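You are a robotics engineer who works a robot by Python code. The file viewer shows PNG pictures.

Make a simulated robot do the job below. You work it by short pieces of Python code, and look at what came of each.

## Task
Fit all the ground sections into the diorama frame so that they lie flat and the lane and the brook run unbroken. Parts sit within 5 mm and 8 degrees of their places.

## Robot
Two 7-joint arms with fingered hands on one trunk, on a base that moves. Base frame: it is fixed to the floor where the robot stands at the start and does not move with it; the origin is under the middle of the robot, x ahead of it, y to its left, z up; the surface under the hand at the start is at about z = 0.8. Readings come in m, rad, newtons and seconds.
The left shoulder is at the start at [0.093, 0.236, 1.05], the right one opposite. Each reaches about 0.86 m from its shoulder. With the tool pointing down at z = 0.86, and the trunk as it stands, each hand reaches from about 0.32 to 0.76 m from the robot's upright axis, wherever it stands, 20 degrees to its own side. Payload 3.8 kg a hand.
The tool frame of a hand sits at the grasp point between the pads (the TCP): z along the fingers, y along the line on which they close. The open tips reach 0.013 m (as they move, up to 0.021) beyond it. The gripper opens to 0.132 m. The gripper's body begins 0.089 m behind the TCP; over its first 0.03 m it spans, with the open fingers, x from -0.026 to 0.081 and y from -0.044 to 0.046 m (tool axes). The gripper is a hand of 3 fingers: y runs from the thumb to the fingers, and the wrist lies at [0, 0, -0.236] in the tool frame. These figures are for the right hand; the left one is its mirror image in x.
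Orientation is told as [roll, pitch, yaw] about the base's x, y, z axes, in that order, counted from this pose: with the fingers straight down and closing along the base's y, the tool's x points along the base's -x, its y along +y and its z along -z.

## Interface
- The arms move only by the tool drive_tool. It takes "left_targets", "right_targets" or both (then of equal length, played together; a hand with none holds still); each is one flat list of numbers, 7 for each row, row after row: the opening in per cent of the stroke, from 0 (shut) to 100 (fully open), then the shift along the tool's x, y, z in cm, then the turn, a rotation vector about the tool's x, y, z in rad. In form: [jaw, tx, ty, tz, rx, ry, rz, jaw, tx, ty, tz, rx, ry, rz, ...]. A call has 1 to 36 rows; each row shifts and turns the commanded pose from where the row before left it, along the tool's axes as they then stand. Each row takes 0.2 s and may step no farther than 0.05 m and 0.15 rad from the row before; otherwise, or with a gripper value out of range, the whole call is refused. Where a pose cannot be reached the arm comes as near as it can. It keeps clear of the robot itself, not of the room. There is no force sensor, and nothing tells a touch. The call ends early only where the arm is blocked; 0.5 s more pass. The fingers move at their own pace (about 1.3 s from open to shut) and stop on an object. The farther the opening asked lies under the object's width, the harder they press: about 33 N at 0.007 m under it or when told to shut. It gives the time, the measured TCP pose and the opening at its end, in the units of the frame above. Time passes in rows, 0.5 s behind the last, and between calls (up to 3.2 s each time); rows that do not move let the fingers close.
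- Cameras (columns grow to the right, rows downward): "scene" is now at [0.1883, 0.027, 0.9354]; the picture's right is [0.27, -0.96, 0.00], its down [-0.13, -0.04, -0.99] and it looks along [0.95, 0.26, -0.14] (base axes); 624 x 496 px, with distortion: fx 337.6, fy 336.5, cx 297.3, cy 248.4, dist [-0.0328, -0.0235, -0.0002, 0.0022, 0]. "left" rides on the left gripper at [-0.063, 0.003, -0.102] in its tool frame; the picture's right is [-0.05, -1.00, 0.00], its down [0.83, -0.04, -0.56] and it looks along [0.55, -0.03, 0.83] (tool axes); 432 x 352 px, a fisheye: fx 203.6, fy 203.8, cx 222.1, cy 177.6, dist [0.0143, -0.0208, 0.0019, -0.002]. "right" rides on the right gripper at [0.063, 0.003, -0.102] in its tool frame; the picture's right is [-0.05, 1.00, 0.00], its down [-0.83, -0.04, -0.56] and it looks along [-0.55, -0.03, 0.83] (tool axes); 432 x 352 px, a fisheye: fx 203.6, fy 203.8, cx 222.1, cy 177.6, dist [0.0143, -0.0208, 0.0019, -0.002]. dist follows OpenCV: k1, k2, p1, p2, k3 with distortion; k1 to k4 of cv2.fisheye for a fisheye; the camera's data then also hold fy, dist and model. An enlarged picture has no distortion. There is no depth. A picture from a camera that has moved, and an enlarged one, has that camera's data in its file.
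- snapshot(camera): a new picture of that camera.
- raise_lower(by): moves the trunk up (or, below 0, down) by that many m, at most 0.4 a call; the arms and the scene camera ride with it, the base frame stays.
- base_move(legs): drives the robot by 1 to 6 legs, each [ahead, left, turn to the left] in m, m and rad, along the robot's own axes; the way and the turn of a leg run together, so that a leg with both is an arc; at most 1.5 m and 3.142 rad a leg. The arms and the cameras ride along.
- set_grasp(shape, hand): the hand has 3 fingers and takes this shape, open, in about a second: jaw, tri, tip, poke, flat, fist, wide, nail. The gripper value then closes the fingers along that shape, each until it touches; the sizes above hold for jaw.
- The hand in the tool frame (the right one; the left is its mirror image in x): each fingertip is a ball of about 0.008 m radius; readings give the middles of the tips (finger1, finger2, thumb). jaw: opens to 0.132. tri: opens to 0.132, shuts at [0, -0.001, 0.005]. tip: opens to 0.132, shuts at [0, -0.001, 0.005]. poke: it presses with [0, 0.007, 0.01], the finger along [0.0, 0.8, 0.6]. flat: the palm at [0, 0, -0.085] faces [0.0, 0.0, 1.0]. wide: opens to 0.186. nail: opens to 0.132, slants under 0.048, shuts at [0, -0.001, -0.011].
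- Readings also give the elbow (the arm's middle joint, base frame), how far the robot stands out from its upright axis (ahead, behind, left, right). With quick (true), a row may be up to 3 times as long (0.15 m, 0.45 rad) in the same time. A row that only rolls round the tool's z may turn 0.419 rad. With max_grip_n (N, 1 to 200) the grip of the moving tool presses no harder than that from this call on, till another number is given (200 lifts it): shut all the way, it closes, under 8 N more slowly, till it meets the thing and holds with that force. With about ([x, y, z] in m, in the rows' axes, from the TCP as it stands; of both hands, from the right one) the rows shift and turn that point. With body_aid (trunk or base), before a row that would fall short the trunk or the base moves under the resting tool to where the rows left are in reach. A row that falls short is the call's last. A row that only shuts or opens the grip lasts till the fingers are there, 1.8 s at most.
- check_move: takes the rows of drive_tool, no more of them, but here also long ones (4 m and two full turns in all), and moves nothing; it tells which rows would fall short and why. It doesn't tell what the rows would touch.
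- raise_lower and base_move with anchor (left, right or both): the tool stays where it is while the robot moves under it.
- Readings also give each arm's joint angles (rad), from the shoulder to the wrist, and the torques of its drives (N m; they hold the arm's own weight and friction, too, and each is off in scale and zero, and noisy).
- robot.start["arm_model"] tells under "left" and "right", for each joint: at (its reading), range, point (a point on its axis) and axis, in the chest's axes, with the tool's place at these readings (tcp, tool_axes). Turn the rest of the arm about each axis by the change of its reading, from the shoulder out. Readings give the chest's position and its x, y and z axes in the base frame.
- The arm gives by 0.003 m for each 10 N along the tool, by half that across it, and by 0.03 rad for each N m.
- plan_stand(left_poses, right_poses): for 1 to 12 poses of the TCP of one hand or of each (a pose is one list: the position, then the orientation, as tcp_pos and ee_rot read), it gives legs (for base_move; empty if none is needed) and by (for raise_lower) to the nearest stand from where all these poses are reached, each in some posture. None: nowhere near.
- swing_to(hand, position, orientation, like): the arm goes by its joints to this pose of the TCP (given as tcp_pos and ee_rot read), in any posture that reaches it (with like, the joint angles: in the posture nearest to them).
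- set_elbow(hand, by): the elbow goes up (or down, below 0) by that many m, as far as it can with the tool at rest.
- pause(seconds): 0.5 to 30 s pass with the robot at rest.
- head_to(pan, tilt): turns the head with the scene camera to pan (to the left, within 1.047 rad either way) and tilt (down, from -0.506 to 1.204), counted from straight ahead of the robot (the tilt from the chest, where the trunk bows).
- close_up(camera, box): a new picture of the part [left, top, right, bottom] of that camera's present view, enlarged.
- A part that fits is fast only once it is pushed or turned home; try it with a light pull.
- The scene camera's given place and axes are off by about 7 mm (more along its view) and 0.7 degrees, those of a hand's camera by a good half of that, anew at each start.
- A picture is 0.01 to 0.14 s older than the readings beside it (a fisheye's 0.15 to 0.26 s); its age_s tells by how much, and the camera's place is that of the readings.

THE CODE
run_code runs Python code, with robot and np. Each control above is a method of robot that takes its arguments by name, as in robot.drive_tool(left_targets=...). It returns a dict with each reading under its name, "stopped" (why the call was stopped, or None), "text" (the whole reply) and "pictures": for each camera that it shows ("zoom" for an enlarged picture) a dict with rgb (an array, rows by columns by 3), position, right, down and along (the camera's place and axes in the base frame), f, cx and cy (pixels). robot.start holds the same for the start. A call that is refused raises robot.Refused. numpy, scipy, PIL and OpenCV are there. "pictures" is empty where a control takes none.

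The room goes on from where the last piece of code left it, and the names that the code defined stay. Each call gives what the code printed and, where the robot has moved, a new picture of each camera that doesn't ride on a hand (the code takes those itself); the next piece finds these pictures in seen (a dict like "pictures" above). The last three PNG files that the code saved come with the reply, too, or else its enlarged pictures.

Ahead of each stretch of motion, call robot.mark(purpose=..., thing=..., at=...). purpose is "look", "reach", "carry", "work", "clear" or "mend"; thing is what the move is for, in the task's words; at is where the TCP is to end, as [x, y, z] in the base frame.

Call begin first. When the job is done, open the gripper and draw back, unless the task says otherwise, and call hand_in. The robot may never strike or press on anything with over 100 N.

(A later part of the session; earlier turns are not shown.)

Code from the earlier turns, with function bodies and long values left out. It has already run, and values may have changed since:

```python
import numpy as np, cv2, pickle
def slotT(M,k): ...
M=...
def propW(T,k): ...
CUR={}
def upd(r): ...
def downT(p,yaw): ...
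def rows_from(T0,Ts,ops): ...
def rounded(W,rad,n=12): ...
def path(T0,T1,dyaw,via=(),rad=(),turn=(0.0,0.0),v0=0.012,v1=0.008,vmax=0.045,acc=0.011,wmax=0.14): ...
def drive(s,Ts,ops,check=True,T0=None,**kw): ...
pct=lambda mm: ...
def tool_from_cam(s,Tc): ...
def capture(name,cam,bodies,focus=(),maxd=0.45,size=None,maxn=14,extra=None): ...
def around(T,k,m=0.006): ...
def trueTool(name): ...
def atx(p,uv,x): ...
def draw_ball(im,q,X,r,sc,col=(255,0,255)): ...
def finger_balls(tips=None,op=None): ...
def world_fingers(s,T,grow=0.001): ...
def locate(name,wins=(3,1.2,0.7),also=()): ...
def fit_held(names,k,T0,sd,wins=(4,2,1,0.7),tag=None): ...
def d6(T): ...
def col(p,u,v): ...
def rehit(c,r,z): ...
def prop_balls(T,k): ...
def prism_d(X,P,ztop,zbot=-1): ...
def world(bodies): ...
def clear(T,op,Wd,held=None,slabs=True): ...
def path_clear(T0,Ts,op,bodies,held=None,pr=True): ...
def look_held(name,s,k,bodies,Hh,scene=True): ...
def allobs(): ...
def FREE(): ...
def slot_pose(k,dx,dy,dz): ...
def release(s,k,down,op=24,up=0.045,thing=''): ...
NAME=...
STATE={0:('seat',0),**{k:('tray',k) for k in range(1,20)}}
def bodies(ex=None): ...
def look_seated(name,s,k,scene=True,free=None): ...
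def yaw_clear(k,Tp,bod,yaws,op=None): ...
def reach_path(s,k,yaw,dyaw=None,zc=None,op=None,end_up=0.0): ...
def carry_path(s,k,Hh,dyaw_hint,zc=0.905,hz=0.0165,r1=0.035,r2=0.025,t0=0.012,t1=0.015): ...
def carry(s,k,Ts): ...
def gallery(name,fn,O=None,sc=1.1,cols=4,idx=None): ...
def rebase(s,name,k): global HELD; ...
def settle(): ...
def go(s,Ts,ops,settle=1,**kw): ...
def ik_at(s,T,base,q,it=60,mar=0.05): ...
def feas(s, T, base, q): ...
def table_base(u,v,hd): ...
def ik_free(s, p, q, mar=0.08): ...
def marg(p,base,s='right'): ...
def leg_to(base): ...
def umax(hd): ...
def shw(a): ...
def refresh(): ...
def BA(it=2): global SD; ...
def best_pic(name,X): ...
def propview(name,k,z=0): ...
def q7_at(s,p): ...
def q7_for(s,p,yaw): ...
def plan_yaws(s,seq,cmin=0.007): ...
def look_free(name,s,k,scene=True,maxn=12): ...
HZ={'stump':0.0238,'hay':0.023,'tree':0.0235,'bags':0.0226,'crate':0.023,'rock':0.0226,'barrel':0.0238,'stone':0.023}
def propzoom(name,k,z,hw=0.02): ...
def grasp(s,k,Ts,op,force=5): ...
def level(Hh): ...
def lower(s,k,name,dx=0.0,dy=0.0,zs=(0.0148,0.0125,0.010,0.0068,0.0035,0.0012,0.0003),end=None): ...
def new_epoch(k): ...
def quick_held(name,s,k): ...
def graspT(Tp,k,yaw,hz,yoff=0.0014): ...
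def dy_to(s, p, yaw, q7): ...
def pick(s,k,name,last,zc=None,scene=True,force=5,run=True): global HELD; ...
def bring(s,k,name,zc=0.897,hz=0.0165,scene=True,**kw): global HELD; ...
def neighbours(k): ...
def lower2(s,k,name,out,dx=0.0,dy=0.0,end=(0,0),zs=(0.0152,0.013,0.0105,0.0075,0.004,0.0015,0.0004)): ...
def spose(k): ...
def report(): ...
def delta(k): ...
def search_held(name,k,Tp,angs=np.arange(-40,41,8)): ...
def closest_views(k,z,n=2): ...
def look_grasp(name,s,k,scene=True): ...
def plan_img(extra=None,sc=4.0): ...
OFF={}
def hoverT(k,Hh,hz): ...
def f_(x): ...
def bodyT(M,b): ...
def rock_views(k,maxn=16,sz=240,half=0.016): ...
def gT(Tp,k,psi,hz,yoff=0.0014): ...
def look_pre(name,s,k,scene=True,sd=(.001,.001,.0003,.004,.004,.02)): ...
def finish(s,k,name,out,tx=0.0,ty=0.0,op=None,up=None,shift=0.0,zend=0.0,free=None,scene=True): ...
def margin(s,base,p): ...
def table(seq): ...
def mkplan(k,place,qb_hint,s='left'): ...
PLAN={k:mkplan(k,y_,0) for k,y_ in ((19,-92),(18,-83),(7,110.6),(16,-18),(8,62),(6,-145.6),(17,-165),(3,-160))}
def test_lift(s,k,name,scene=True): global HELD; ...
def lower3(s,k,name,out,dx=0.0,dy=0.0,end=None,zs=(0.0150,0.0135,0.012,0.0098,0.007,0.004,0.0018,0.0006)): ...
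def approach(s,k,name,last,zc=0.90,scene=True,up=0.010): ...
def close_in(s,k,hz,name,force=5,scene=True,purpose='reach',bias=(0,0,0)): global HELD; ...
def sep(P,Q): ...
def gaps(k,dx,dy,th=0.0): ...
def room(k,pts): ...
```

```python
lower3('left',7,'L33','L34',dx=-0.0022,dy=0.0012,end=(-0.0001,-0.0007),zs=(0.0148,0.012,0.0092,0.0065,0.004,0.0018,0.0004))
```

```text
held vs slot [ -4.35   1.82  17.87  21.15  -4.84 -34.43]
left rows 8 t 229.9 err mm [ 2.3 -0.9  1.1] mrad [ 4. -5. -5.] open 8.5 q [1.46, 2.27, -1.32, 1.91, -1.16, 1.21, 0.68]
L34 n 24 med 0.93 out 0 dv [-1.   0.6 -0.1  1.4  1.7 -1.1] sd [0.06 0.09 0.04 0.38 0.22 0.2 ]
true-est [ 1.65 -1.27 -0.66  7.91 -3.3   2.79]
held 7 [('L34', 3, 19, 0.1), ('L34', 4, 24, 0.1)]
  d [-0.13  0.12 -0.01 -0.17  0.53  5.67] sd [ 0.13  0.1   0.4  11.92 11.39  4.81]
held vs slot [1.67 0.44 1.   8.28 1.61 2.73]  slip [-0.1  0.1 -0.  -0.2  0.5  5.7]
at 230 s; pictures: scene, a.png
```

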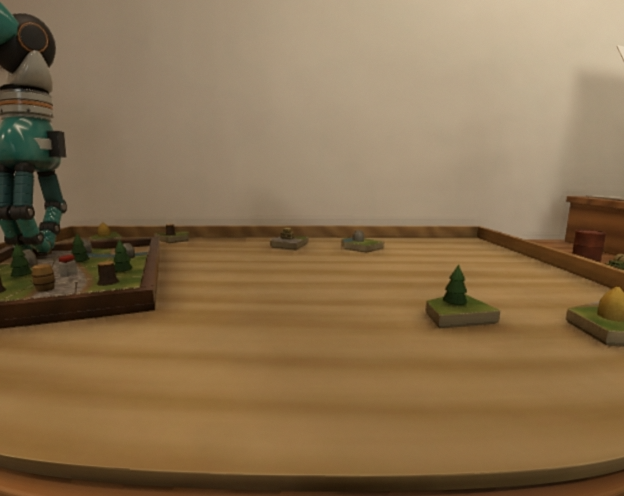

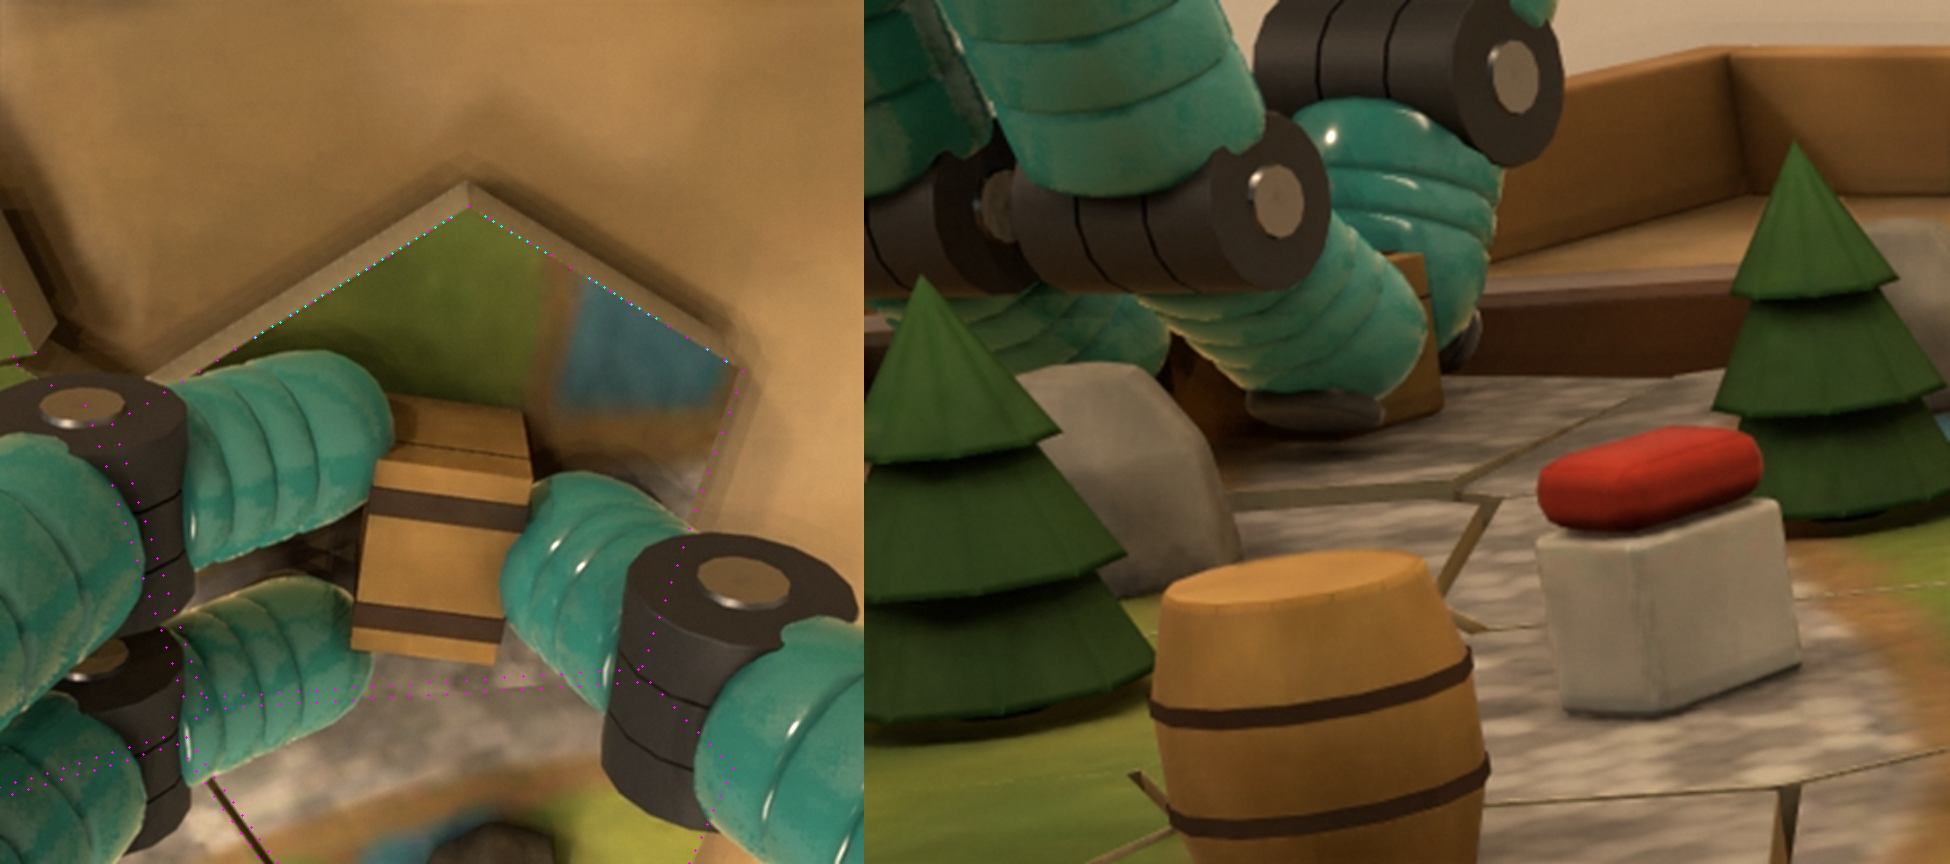

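```python
finish('left',7,'L34','L35',tx=0.2e-3,ty=-0.2e-3,op=20,zend=0.0,up=0.052)
```

```text
now [1.72 0.39 1.01 8.45 1.08 2.73] move [-1.44  0.78 -1.01]
left rows 7 t 233.2 err mm [2.1 0.7 0.8] mrad [-4.  2.  2.] open 21.1 q [1.51, 2.31, -1.23, 1.88, -1.12, 1.37, 0.66]
L35 60 dv [-0.   0.6  1.1  0.2 -0.4 -0.4] true-cmd [ 1.15 -1.71 -0.03] true-est [ 0.33 -1.09  0.48  0.53  0.86 -2.81]
s_7 [ 0.48 -0.23 -8.89] sd [0.03 0.04 2.39]
s2_11_3 [ 0.8   0.68 -3.85] sd [0.04 0.06 3.35]
s2_18_1 [-0.13 -1.13  4.13] sd [0.04 0.07 4.43]
out [('SL35', (('seat2', 11, 3), 1), -3.6), ('SL35', (('seat2', 19, 1), 1), -4.1), ('SL35', ('frame', ('ib', 2)), 4.9)]
obs 7582 med 0.41 out 58
seated {1: [-0.6, -0.1, 0.6], 2: [0.2, 1.0, 18.8], 5: [-0.2, -0.9, 2.9], 7: [0.5, -0.2, -8.9], 9: [-0.0, -0.5, -0.2], 10: [0.1, -0.0, 1.0], 11: [0.8, 0.7, -3.9], 12: [0.1, -0.3, -4.3], 13: [-0.6, 0.1, -0.6], 14: [0.2, -0.1, -8.7], 15: [0.1, -1.0, -5.7], 18: [-0.1, -1.1, 3.9], 19: [0.1, 0.3, -4.9]}
at 234 s; pictures: scene, a.png
```

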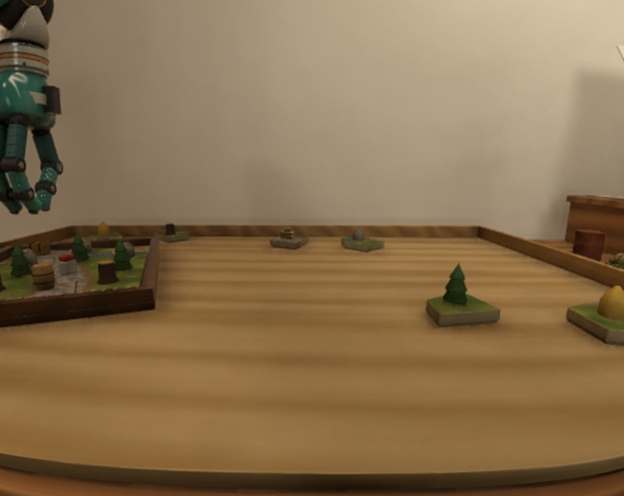

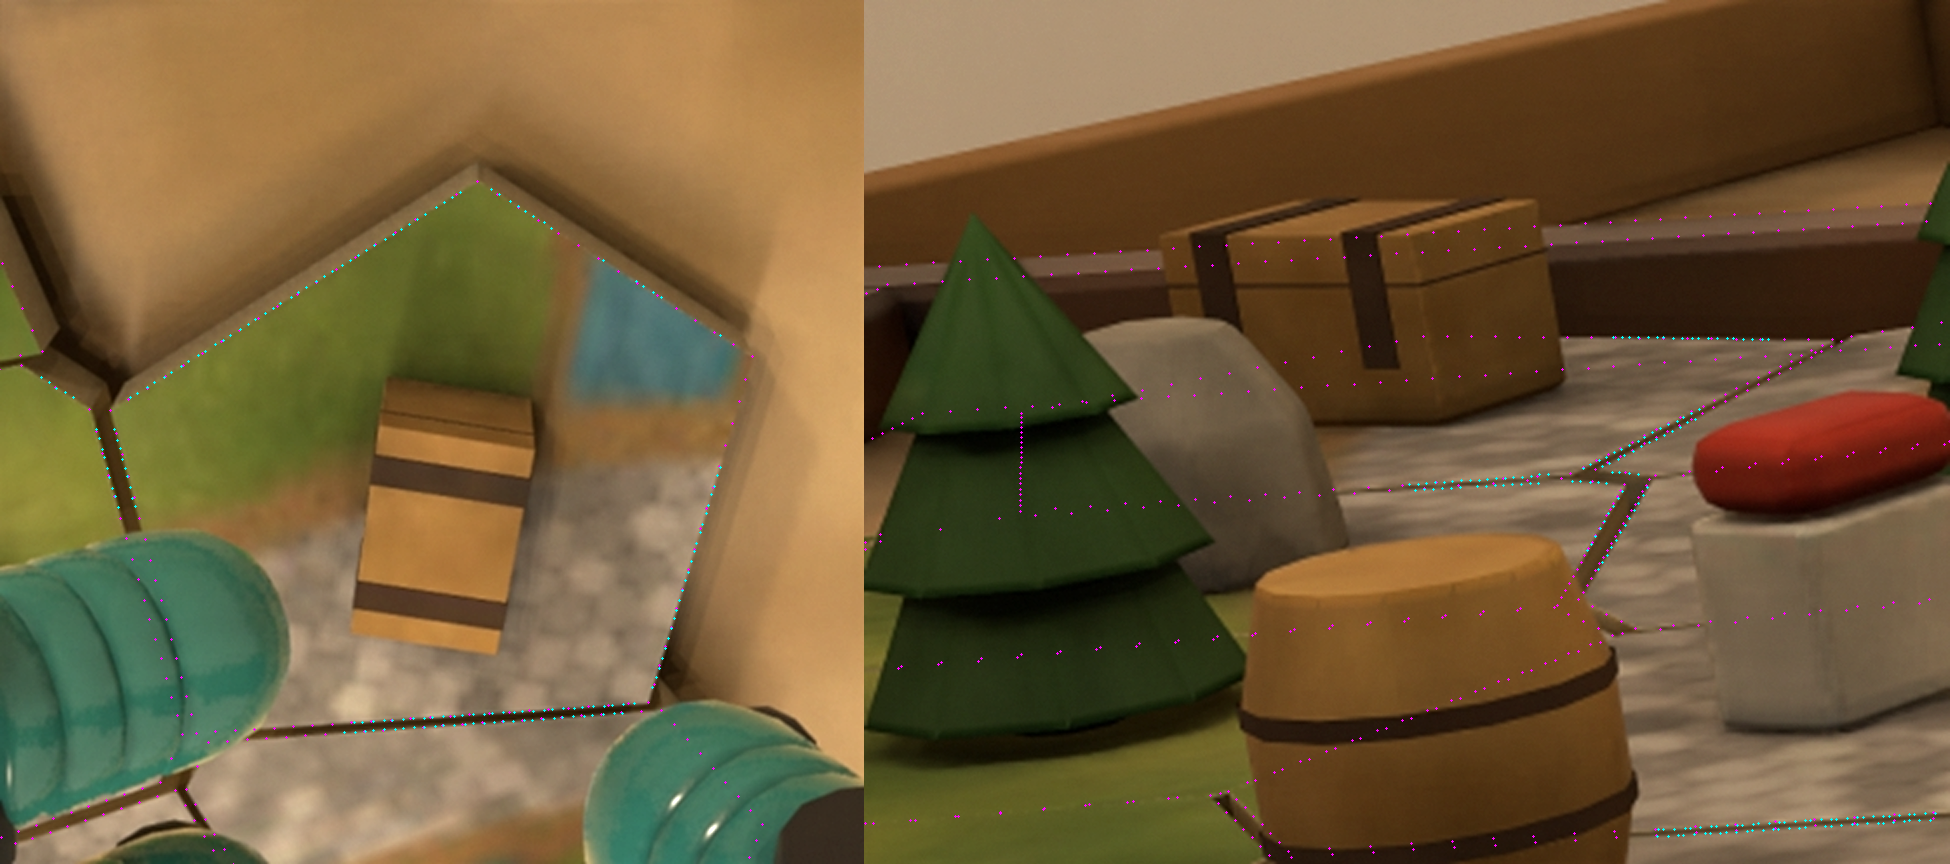

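```python
room(16,[(0,0),(0.3,0.5),(0.3,1),(0.3,1.5),(0.6,1)])
HZ['tree']=0.022
Y=np.radians(np.arange(-45,16,5)); print(dict(zip(np.arange(-45,16,5).tolist(),(yaw_clear(16,slotT(M,16),bodies(16),Y,op=23)*1000).round(0).tolist())))
PLAN[16]=mkplan(16,-10,0)
approach('left',16,'L36','L35',zc=0.905)
```

```text
(0, 0) {2: np.float64(-0.6), 7: np.float64(1.0), 18: np.float64(1.5), 'L': np.float64(0.2)}
(0.3, 0.5) {2: np.float64(-0.1), 7: np.float64(0.6), 18: np.float64(1.7), 'L': np.float64(0.5)}
(0.3, 1) {2: np.float64(0.4), 7: np.float64(0.4), 18: np.float64(2.1), 'L': np.float64(0.5)}
(0.3, 1.5) {2: np.float64(0.9), 7: np.float64(0.3), 18: np.float64(2.4), 'L': np.float64(0.5)}
(0.6, 1) {2: np.float64(0.4), 7: np.float64(0.1), 18: np.float64(1.8), 'L': np.float64(0.8)}
{-45: 5.0, -40: 6.0, -35: 8.0, -30: 9.0, -25: 11.0, -20: 12.0, -15: 14.0, -10: 16.0, -5: 14.0, 0: 12.0, 5: 11.0, 10: 9.0, 15: 8.0}
16 pick 68 place -10 turn -78 q7 1.23 -1.67
 clr f 34 31 28 33 30 32 57 50 50 50 50 50 50 74 70
turn -48 rows 15
left rows 15 t 237.0 err mm [ 1.9 -1.   2.7] mrad [-3.  6.  4.] open 28.4 q [1.86, 0.97, -1.09, 1.9, -1.54, 1.69, 1.22]
L36 n 10 med 0.29 out 0 dv [ 0.6 -1.2  0.   1.5 -1.8  2.1] sd [0.17 0.19 0.15 1.06 0.94 0.75]
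true-cmd [ 3.41 -1.36 -0.22] true-est [-0.4  -1.46 -2.9  -1.91  5.78 -3.55]
SL36 n 64 med 0.57 out 1 dv [-0.2  0.  -0.6 -0.2  0.  -0.1] sd [0.09 0.04 0.06 0.1  0.18 0.07]
prop in tool [ 0.2  2.8 34.9] tilt [6. 2.]
at 238 s; pictures: scene, a.png
```

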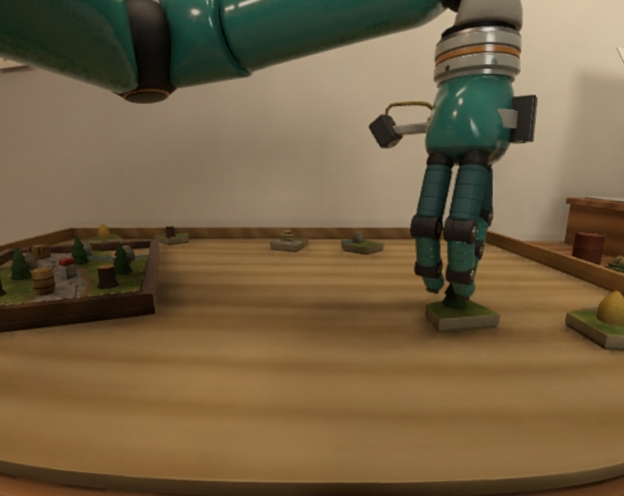

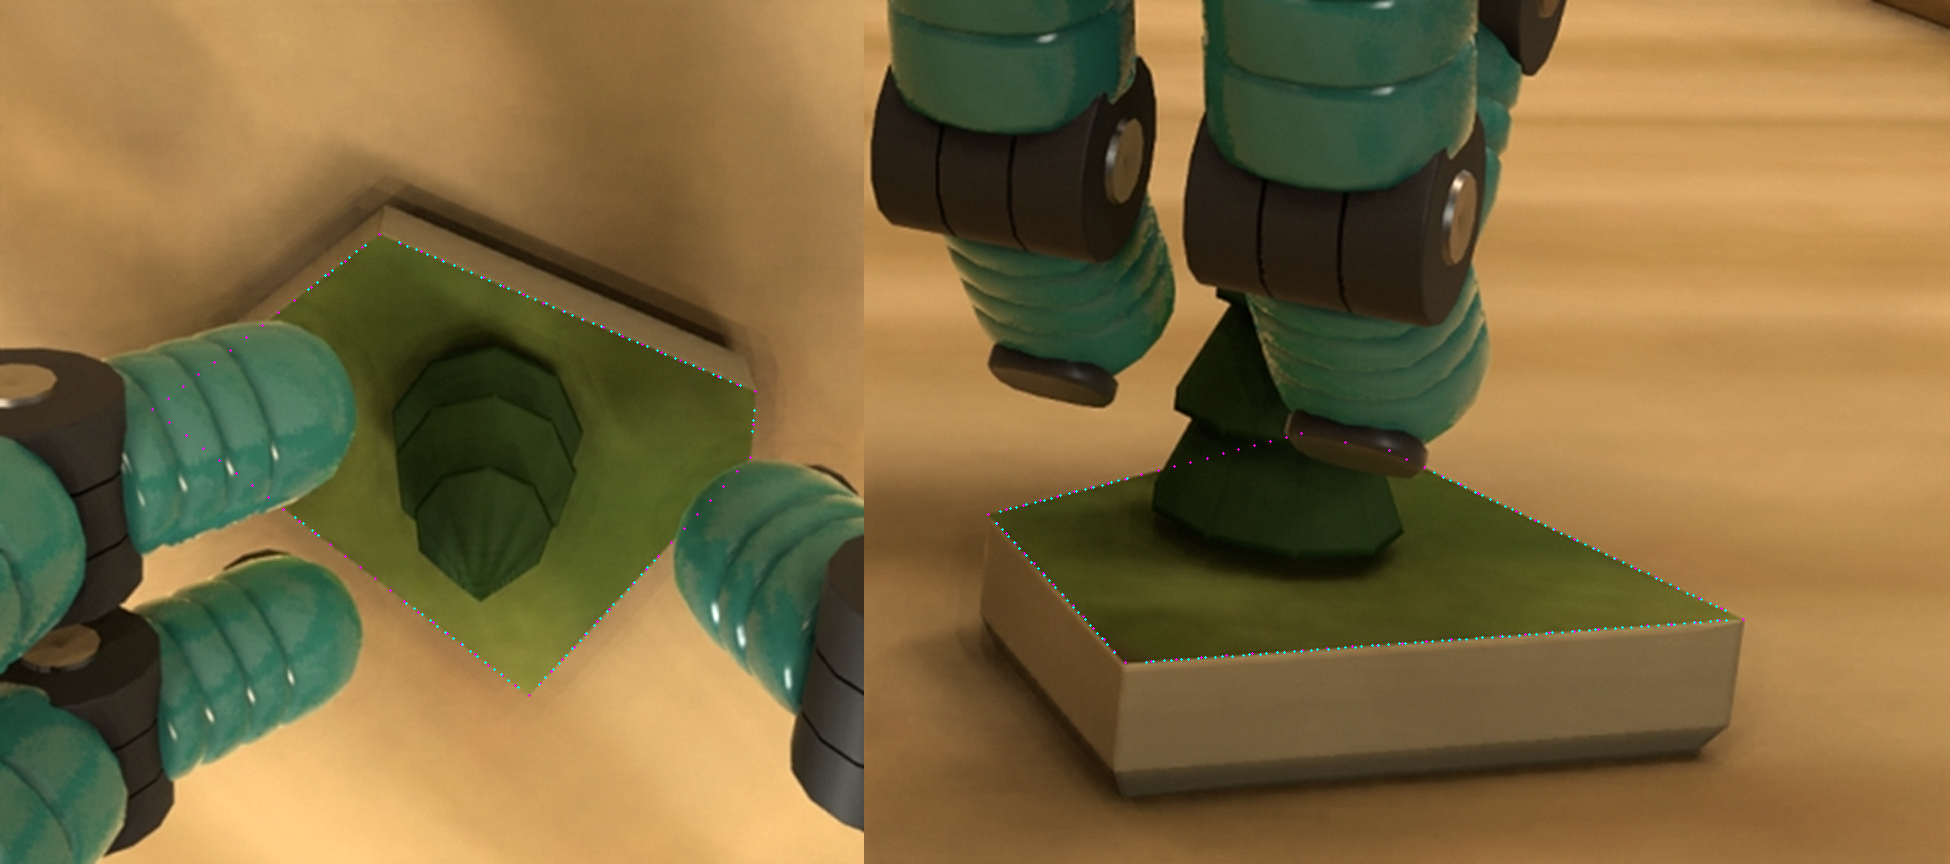

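```python
close_in('left',16,0.0214,'L37')
```

```text
left rows 5 t 239.7 err mm [-1.1  0.2  1. ] mrad [-3.  1. -4.] open 7.4 q [1.84, 0.96, -1.11, 1.92, -1.57, 1.67, 1.22]
L37 n 3 med 0.55 out 0 dv [-0.4 -0.2 -0.3 -1.  -0.2  0.9] sd [0.36 0.31 0.62 1.47 1.61 1.42]
true-cmd [ 3.02 -0.78  0.56] true-est [-0.39  0.56 -0.78  2.26  1.11  6.08]
SL37 n 61 med 0.61 out 1 dv [-0.2  0.  -0.6 -0.2  0.1 -0.1] sd [0.1  0.04 0.07 0.1  0.19 0.08]
search (66, -16)
held 16 [('L37', 0, 10, 0.1), ('L37', 1, 4, 0.2), ('L37', 2, 39, 0.7), ('L37', 3, 7, 0.2), ('L37', 4, 6, 0.6), ('SL37', 0, 24, 0.2), ('SL37', 3, 21, 0.3), ('SL37', 4, 68, 0.6)]
  d [-0.06 -0.05 -0.19 -4.8  -2.73 -0.  ] sd [0.04 0.05 0.07 1.48 3.89 2.15]
moved on the tray [-0.3  1.7  0.  -6.4 -0.2  1.5] prop in tool [-0.5  2.4 22.1] tilt in tool [-3.  3.] tips [[-0.0108, 0.0128, 0.0049], [0.0117, 0.0107, 0.0046], [0.0003, -0.0132, 0.0044]]
at 240 s; pictures: scene, a.png
```

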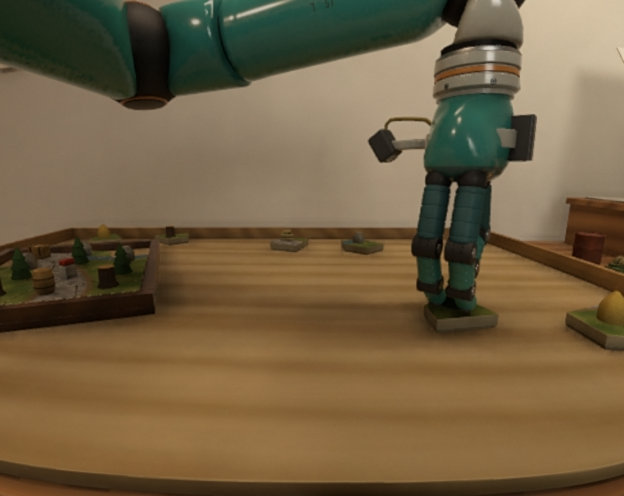

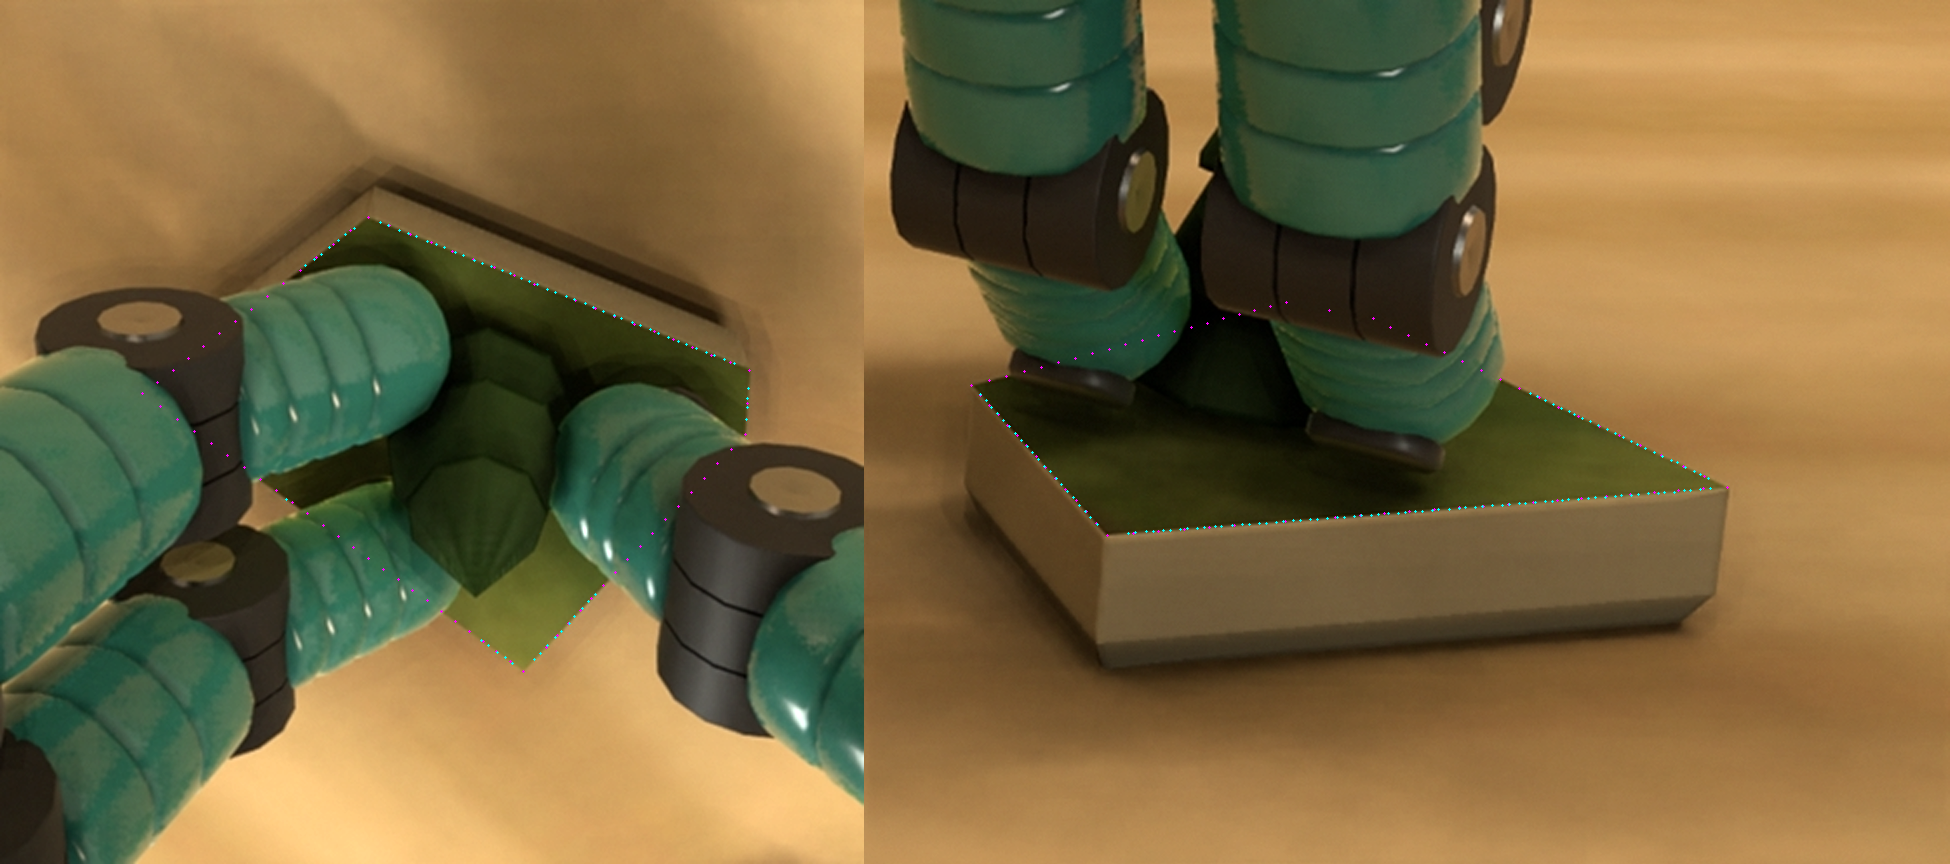

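```python
OFF[16]=(0.0016,0.0022)
bring('left',16,'L38',zc=0.907,hz=0.0175)
```

```text
turn -78 rows 17
 clr f 73 80 50 50 50 50 50 50 50 34 32 32 34 42 33 20 14
 clr h 61 61 50 50 50 50 50 45 27 17 17 17 17 26 19 10 5(slab7)
left rows 17 t 244.1 err mm [-2.  -2.6  0.4] mrad [1. 5. 5.] open 6.7 q [1.6, 2.41, -1.44, 2.0, -1.19, 1.24, -1.56]
L38 n 64 med 0.64 out 1 dv [ 0.6 -0.2  0.2 -0.9  0.4  1.2] sd [0.05 0.05 0.03 0.3  0.25 0.17]
true-cmd [ 1.17 -3.74  0.07] true-est [ 1.95 -3.46  0.45 -0.37  2.73 -4.5 ]
held 16 [('L38', 0, 4, 1.8), ('L38', 2, 41, 1.3), ('L38', 3, 8, 0.6), ('L38', 4, 7, 0.3)]
  d [  1.19   0.67   1.95  10.13 -47.08   6.5 ] sd [0.17 0.12 0.43 7.76 5.77 3.28]
SL38 n 62 med 0.66 out 2 dv [-0.1  0.1 -0.5 -0.1  0.1 -0.1] sd [0.11 0.04 0.08 0.1  0.2  0.07]
held 16 [('L38', 0, 4, 5.9), ('L38', 2, 40, 1.1), ('L38', 3, 8, 0.5), ('L38', 4, 6, 0.2), ('SL38', 0, 54, 0.4), ('SL38', 2, 4, 0.8), ('SL38', 3, 6, 0.2)]
  d [  0.57   0.34   0.37  -2.45 -25.98  11.43] sd [0.05 0.05 0.06 2.43 4.03 2.79]
held vs slot [  2.78  -1.42  17.42  -3.82 -23.64  15.96]  slip [  0.6   0.3   0.4  -2.5 -26.   11.4]
at 245 s; pictures: scene, a.png
```

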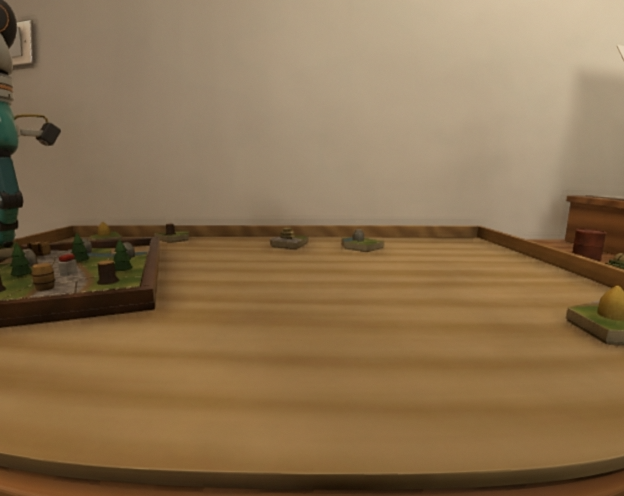

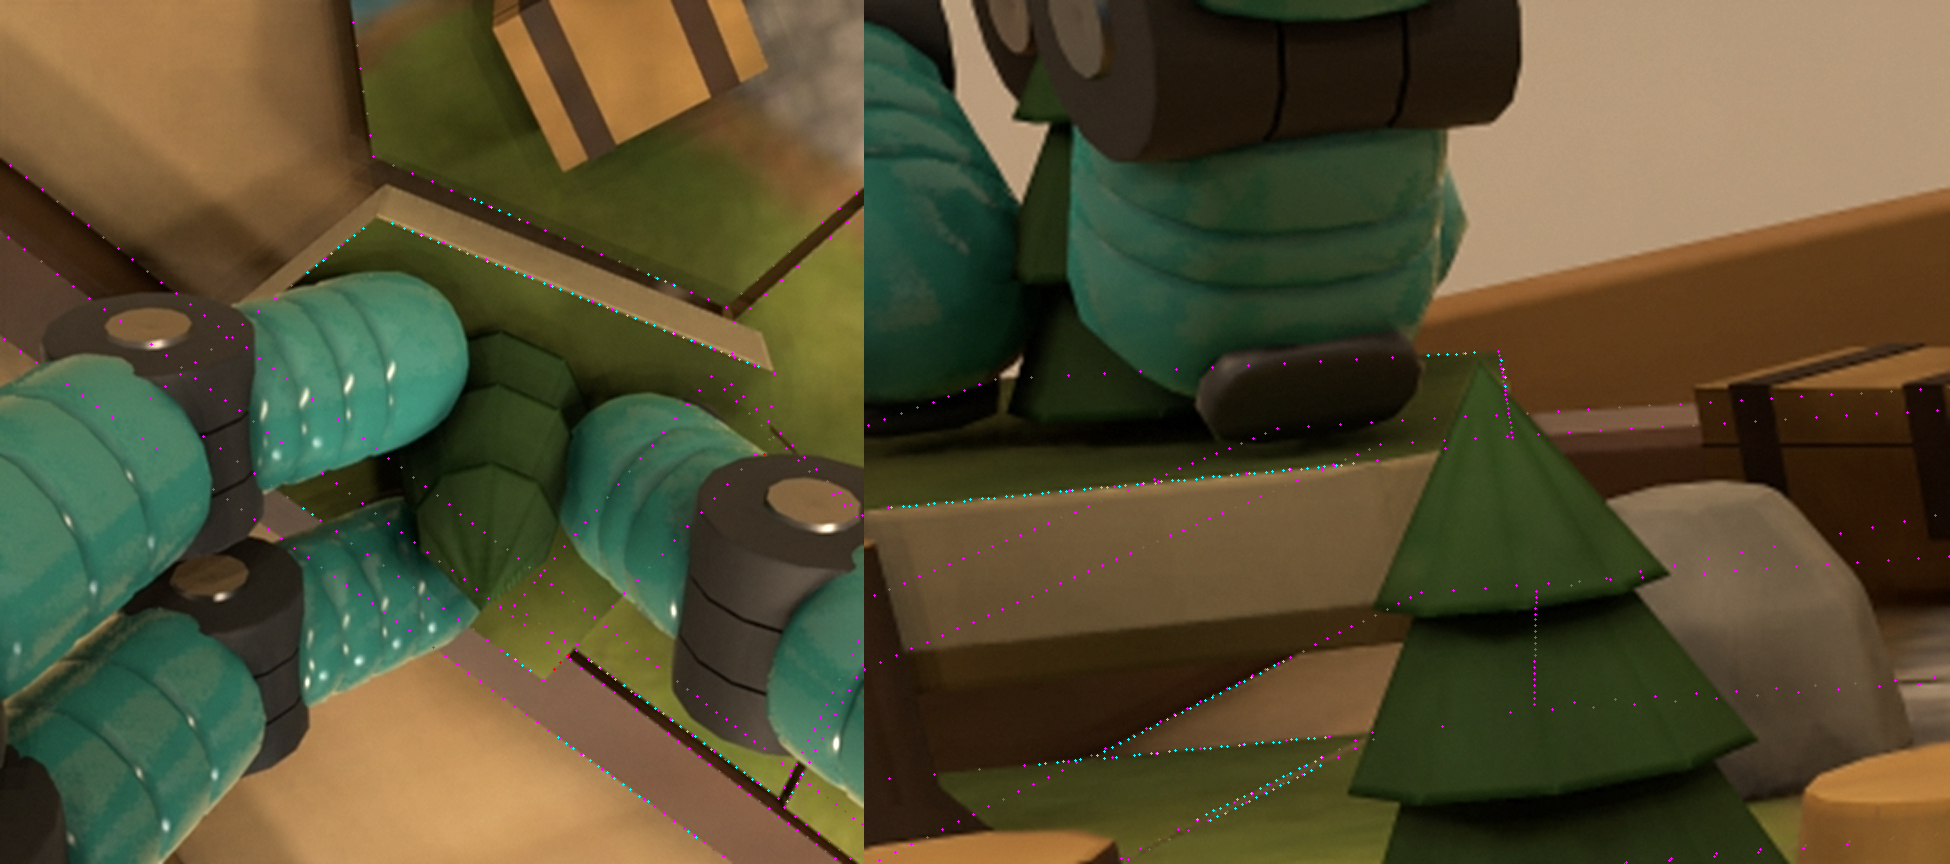

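```python
lower3('left',16,'L38','L39',dx=0.0012,dy=0.0005,end=(0.0010,0.0),zs=(0.016,0.0145,0.013,0.0112,0.009,0.0065,0.0038,0.0016,0.0003))
```

```text
held vs slot [  2.78  -1.42  17.42  -3.82 -23.64  15.96]
left rows 9 t 246.6 err mm [0.5 3.  1.8] mrad [-3. -3.  0.] open 6.7 q [1.58, 2.39, -1.47, 2.0, -1.22, 1.19, -1.56]
L39 n 17 med 0.32 out 0 dv [-0.2 -0.7  0.6 -0.5 -0.8  1.3] sd [0.14 0.1  0.08 0.58 0.59 0.36]
true-est [-0.08  2.3  -0.12  2.89 -6.39  1.35]
held 16 [('L39', 0, 7, 0.7), ('L39', 1, 3, 1.1), ('L39', 2, 40, 1.7), ('L39', 3, 8, 0.3), ('L39', 4, 5, 1.6)]
  d [ 0.05  0.16  0.55 -1.1  16.56 -7.87] sd [0.09 0.09 0.28 7.15 6.57 3.39]
held vs slot [-0.17  2.05  0.99  0.62  9.78 -9.3 ]  slip [ 0.1  0.2  0.5 -1.1 16.6 -7.9]
at 247 s; pictures: scene, a.png
```

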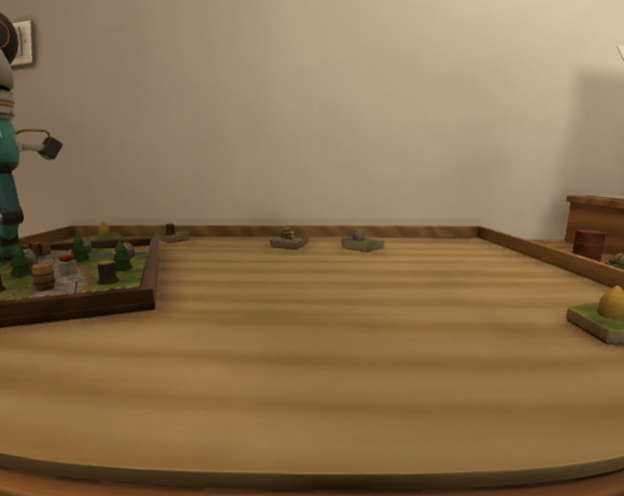

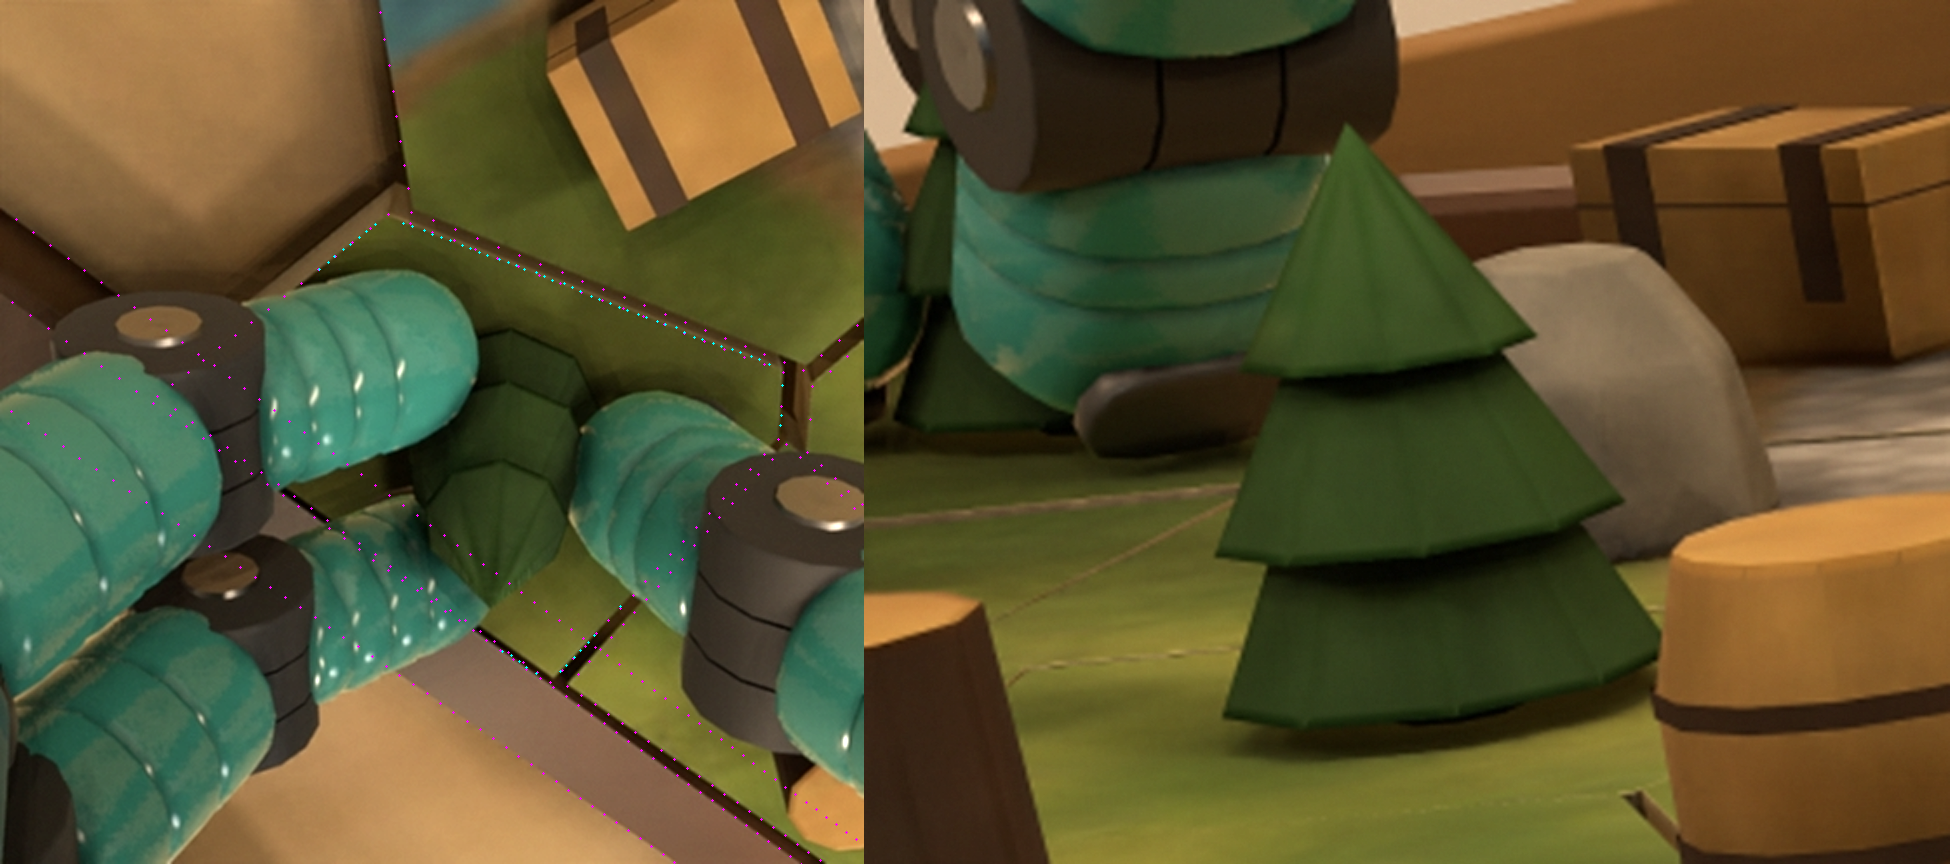

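```python
finish('left',16,'L39','L40',tx=0.1e-3,ty=-0.3e-3,op=23,zend=0.0002,up=0.056)
```

```text
now [-0.19  1.99  0.6   1.71 -6.78 -9.31] move [-1.51 -1.69 -0.4 ]
left rows 8 t 249.9 err mm [ 1.5 -0.1  0.1] mrad [ 2.  1. -2.] open 21.8 q [1.62, 2.43, -1.34, 1.97, -1.16, 1.36, -1.57]
L40 67 dv [ 1.  -0.1  0.9  0.8  1.9  1.7] true-cmd [ 2.36 -2.04 -0.43] true-est [-1.03 -0.56  0.65  1.01 -1.23  0.39]
s_16 [ 0.14 -0.24 -0.17] sd [0.04 0.04 2.46]
s2_2_3 [0.34 0.32 4.39] sd [0.04 0.09 3.33]
s2_7_1 [ 0.73 -0.03 -2.73] sd [0.03 0.04 2.15]
s2_18_2 [-0.21 -1.03 -0.25] sd [0.03 0.03 1.85]
out [('SL40', ('frame', ('ib', 2)), 4.6)]
obs 8006 med 0.41 out 67
seated {1: [-0.6, -0.1, 0.6], 2: [0.3, 0.4, 4.4], 5: [-0.2, -0.8, 3.7], 7: [0.7, 0.0, -2.8], 9: [-0.0, -0.5, -0.1], 10: [0.1, -0.0, 1.1], 11: [0.8, 0.8, -3.5], 12: [0.1, -0.3, -4.8], 13: [-0.6, 0.1, -0.5], 14: [0.2, -0.1, -8.7], 15: [0.1, -1.0, -5.8], 16: [0.1, -0.2, -0.2], 18: [-0.2, -1.0, -0.1], 19: [0.1, 0.3, -5.2]}
at 250 s; pictures: scene, a.png
```

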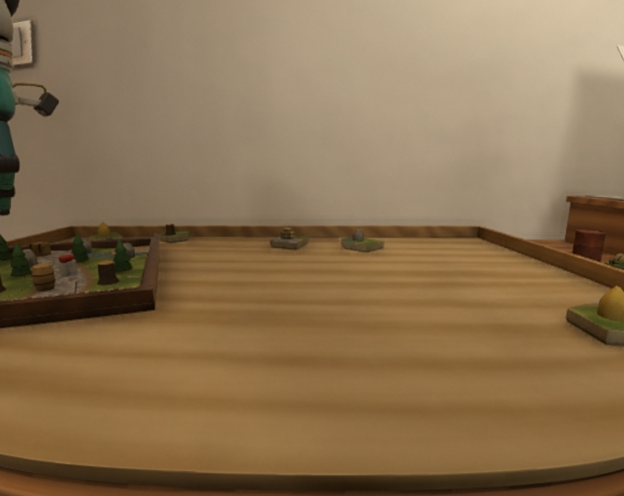

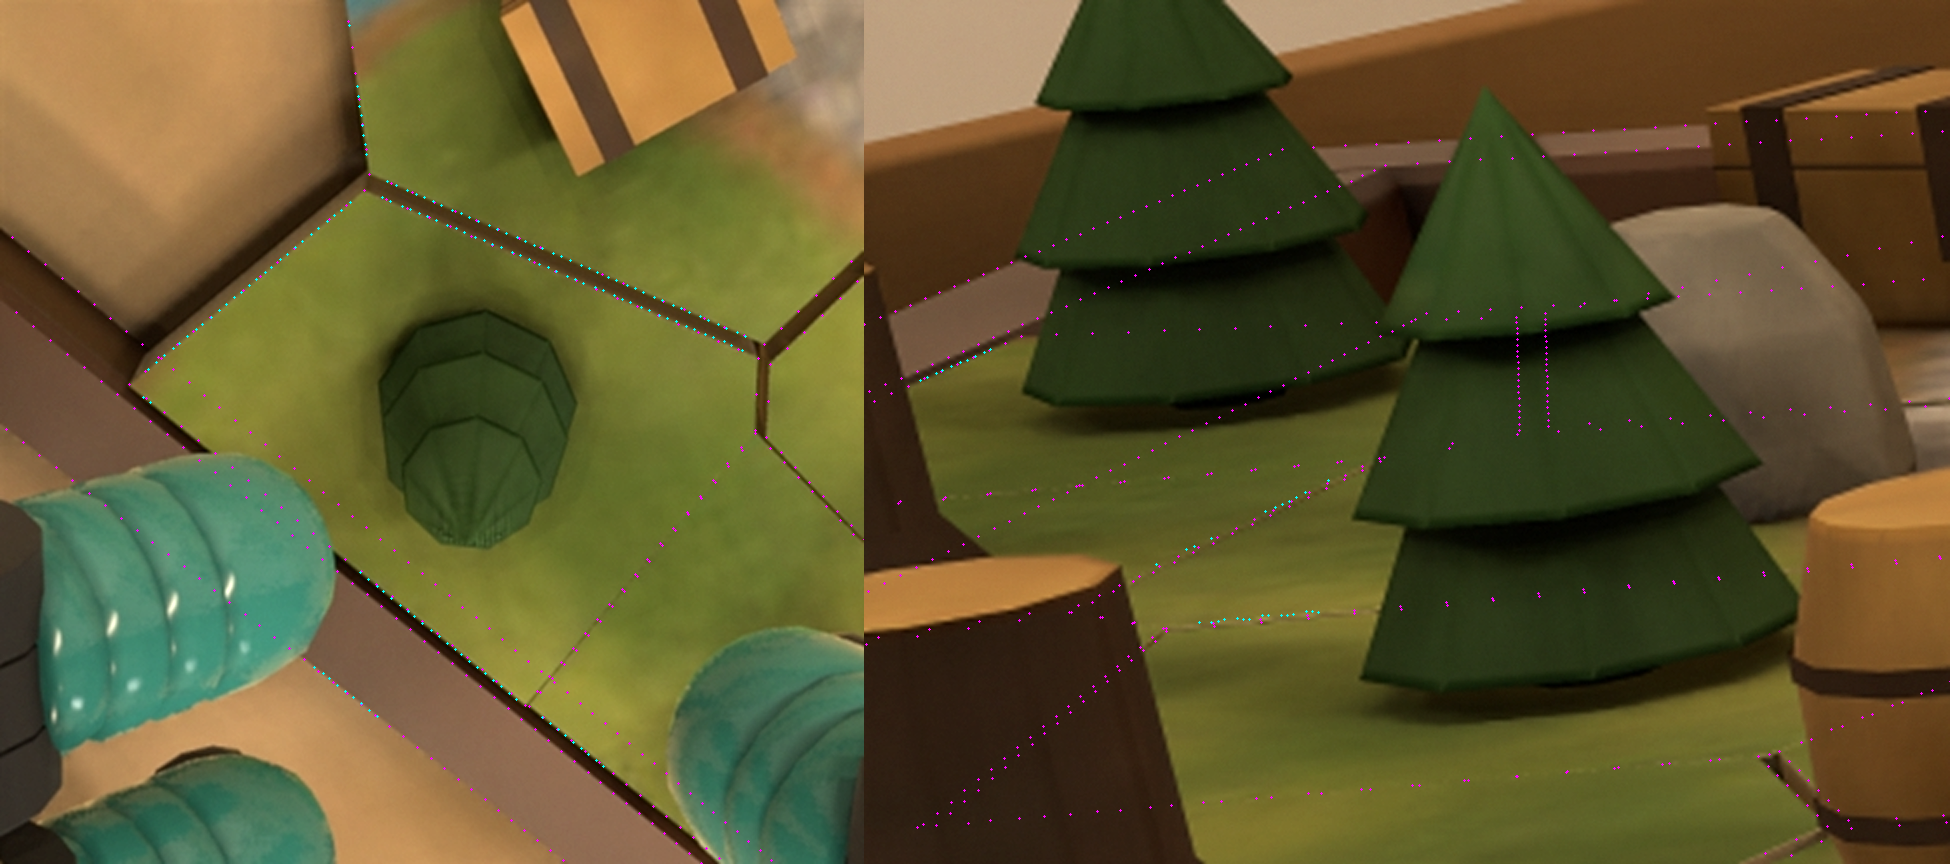

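```python
room(8,[(0,0),(0.3,-0.3),(0.5,-0.5),(0.7,-0.5)])
approach('left',8,'L41','L40',zc=0.905)
```

```text
(0, 0) {7: np.float64(1.4), 16: np.float64(1.0), 'L': np.float64(0.2), 'T': np.float64(0.2)}
(0.3, -0.3) {7: np.float64(0.9), 16: np.float64(0.8), 'L': np.float64(0.5), 'T': np.float64(0.5)}
(0.5, -0.5) {7: np.float64(0.6), 16: np.float64(0.6), 'L': np.float64(0.7), 'T': np.float64(0.7)}
(0.7, -0.5) {7: np.float64(0.5), 16: np.float64(0.7), 'L': np.float64(0.9), 'T': np.float64(0.7)}
 clr f 26 28 33 34 46 53 65 50 79 65 59 60 76 70 58 54
turn -86 rows 16
left rows 16 t 254.1 err mm [-0.5  1.6 -2.1] mrad [9. 7. 3.] open 28.6 q [1.91, 0.9, -1.11, 0.86, -1.66, 1.68, -2.62]
L41 n 20 med 0.73 out 1 dv [ 0.6 -0.2  1.2  1.6  1.8  0.6] sd [0.09 0.16 0.1  0.84 0.47 0.4 ]
true-cmd [ 2.26 -0.19  1.21] true-est [ 1.42 -1.05  1.41 10.07  4.03 -4.34]
SL41 n 60 med 0.68 out 1 dv [-0.2  0.1 -0.4  0.   0.1 -0.1] sd [0.11 0.04 0.07 0.1  0.21 0.08]
prop in tool [-1.6  2.7 30.4] tilt [  4. -10.]
at 255 s; pictures: scene, a.png
```

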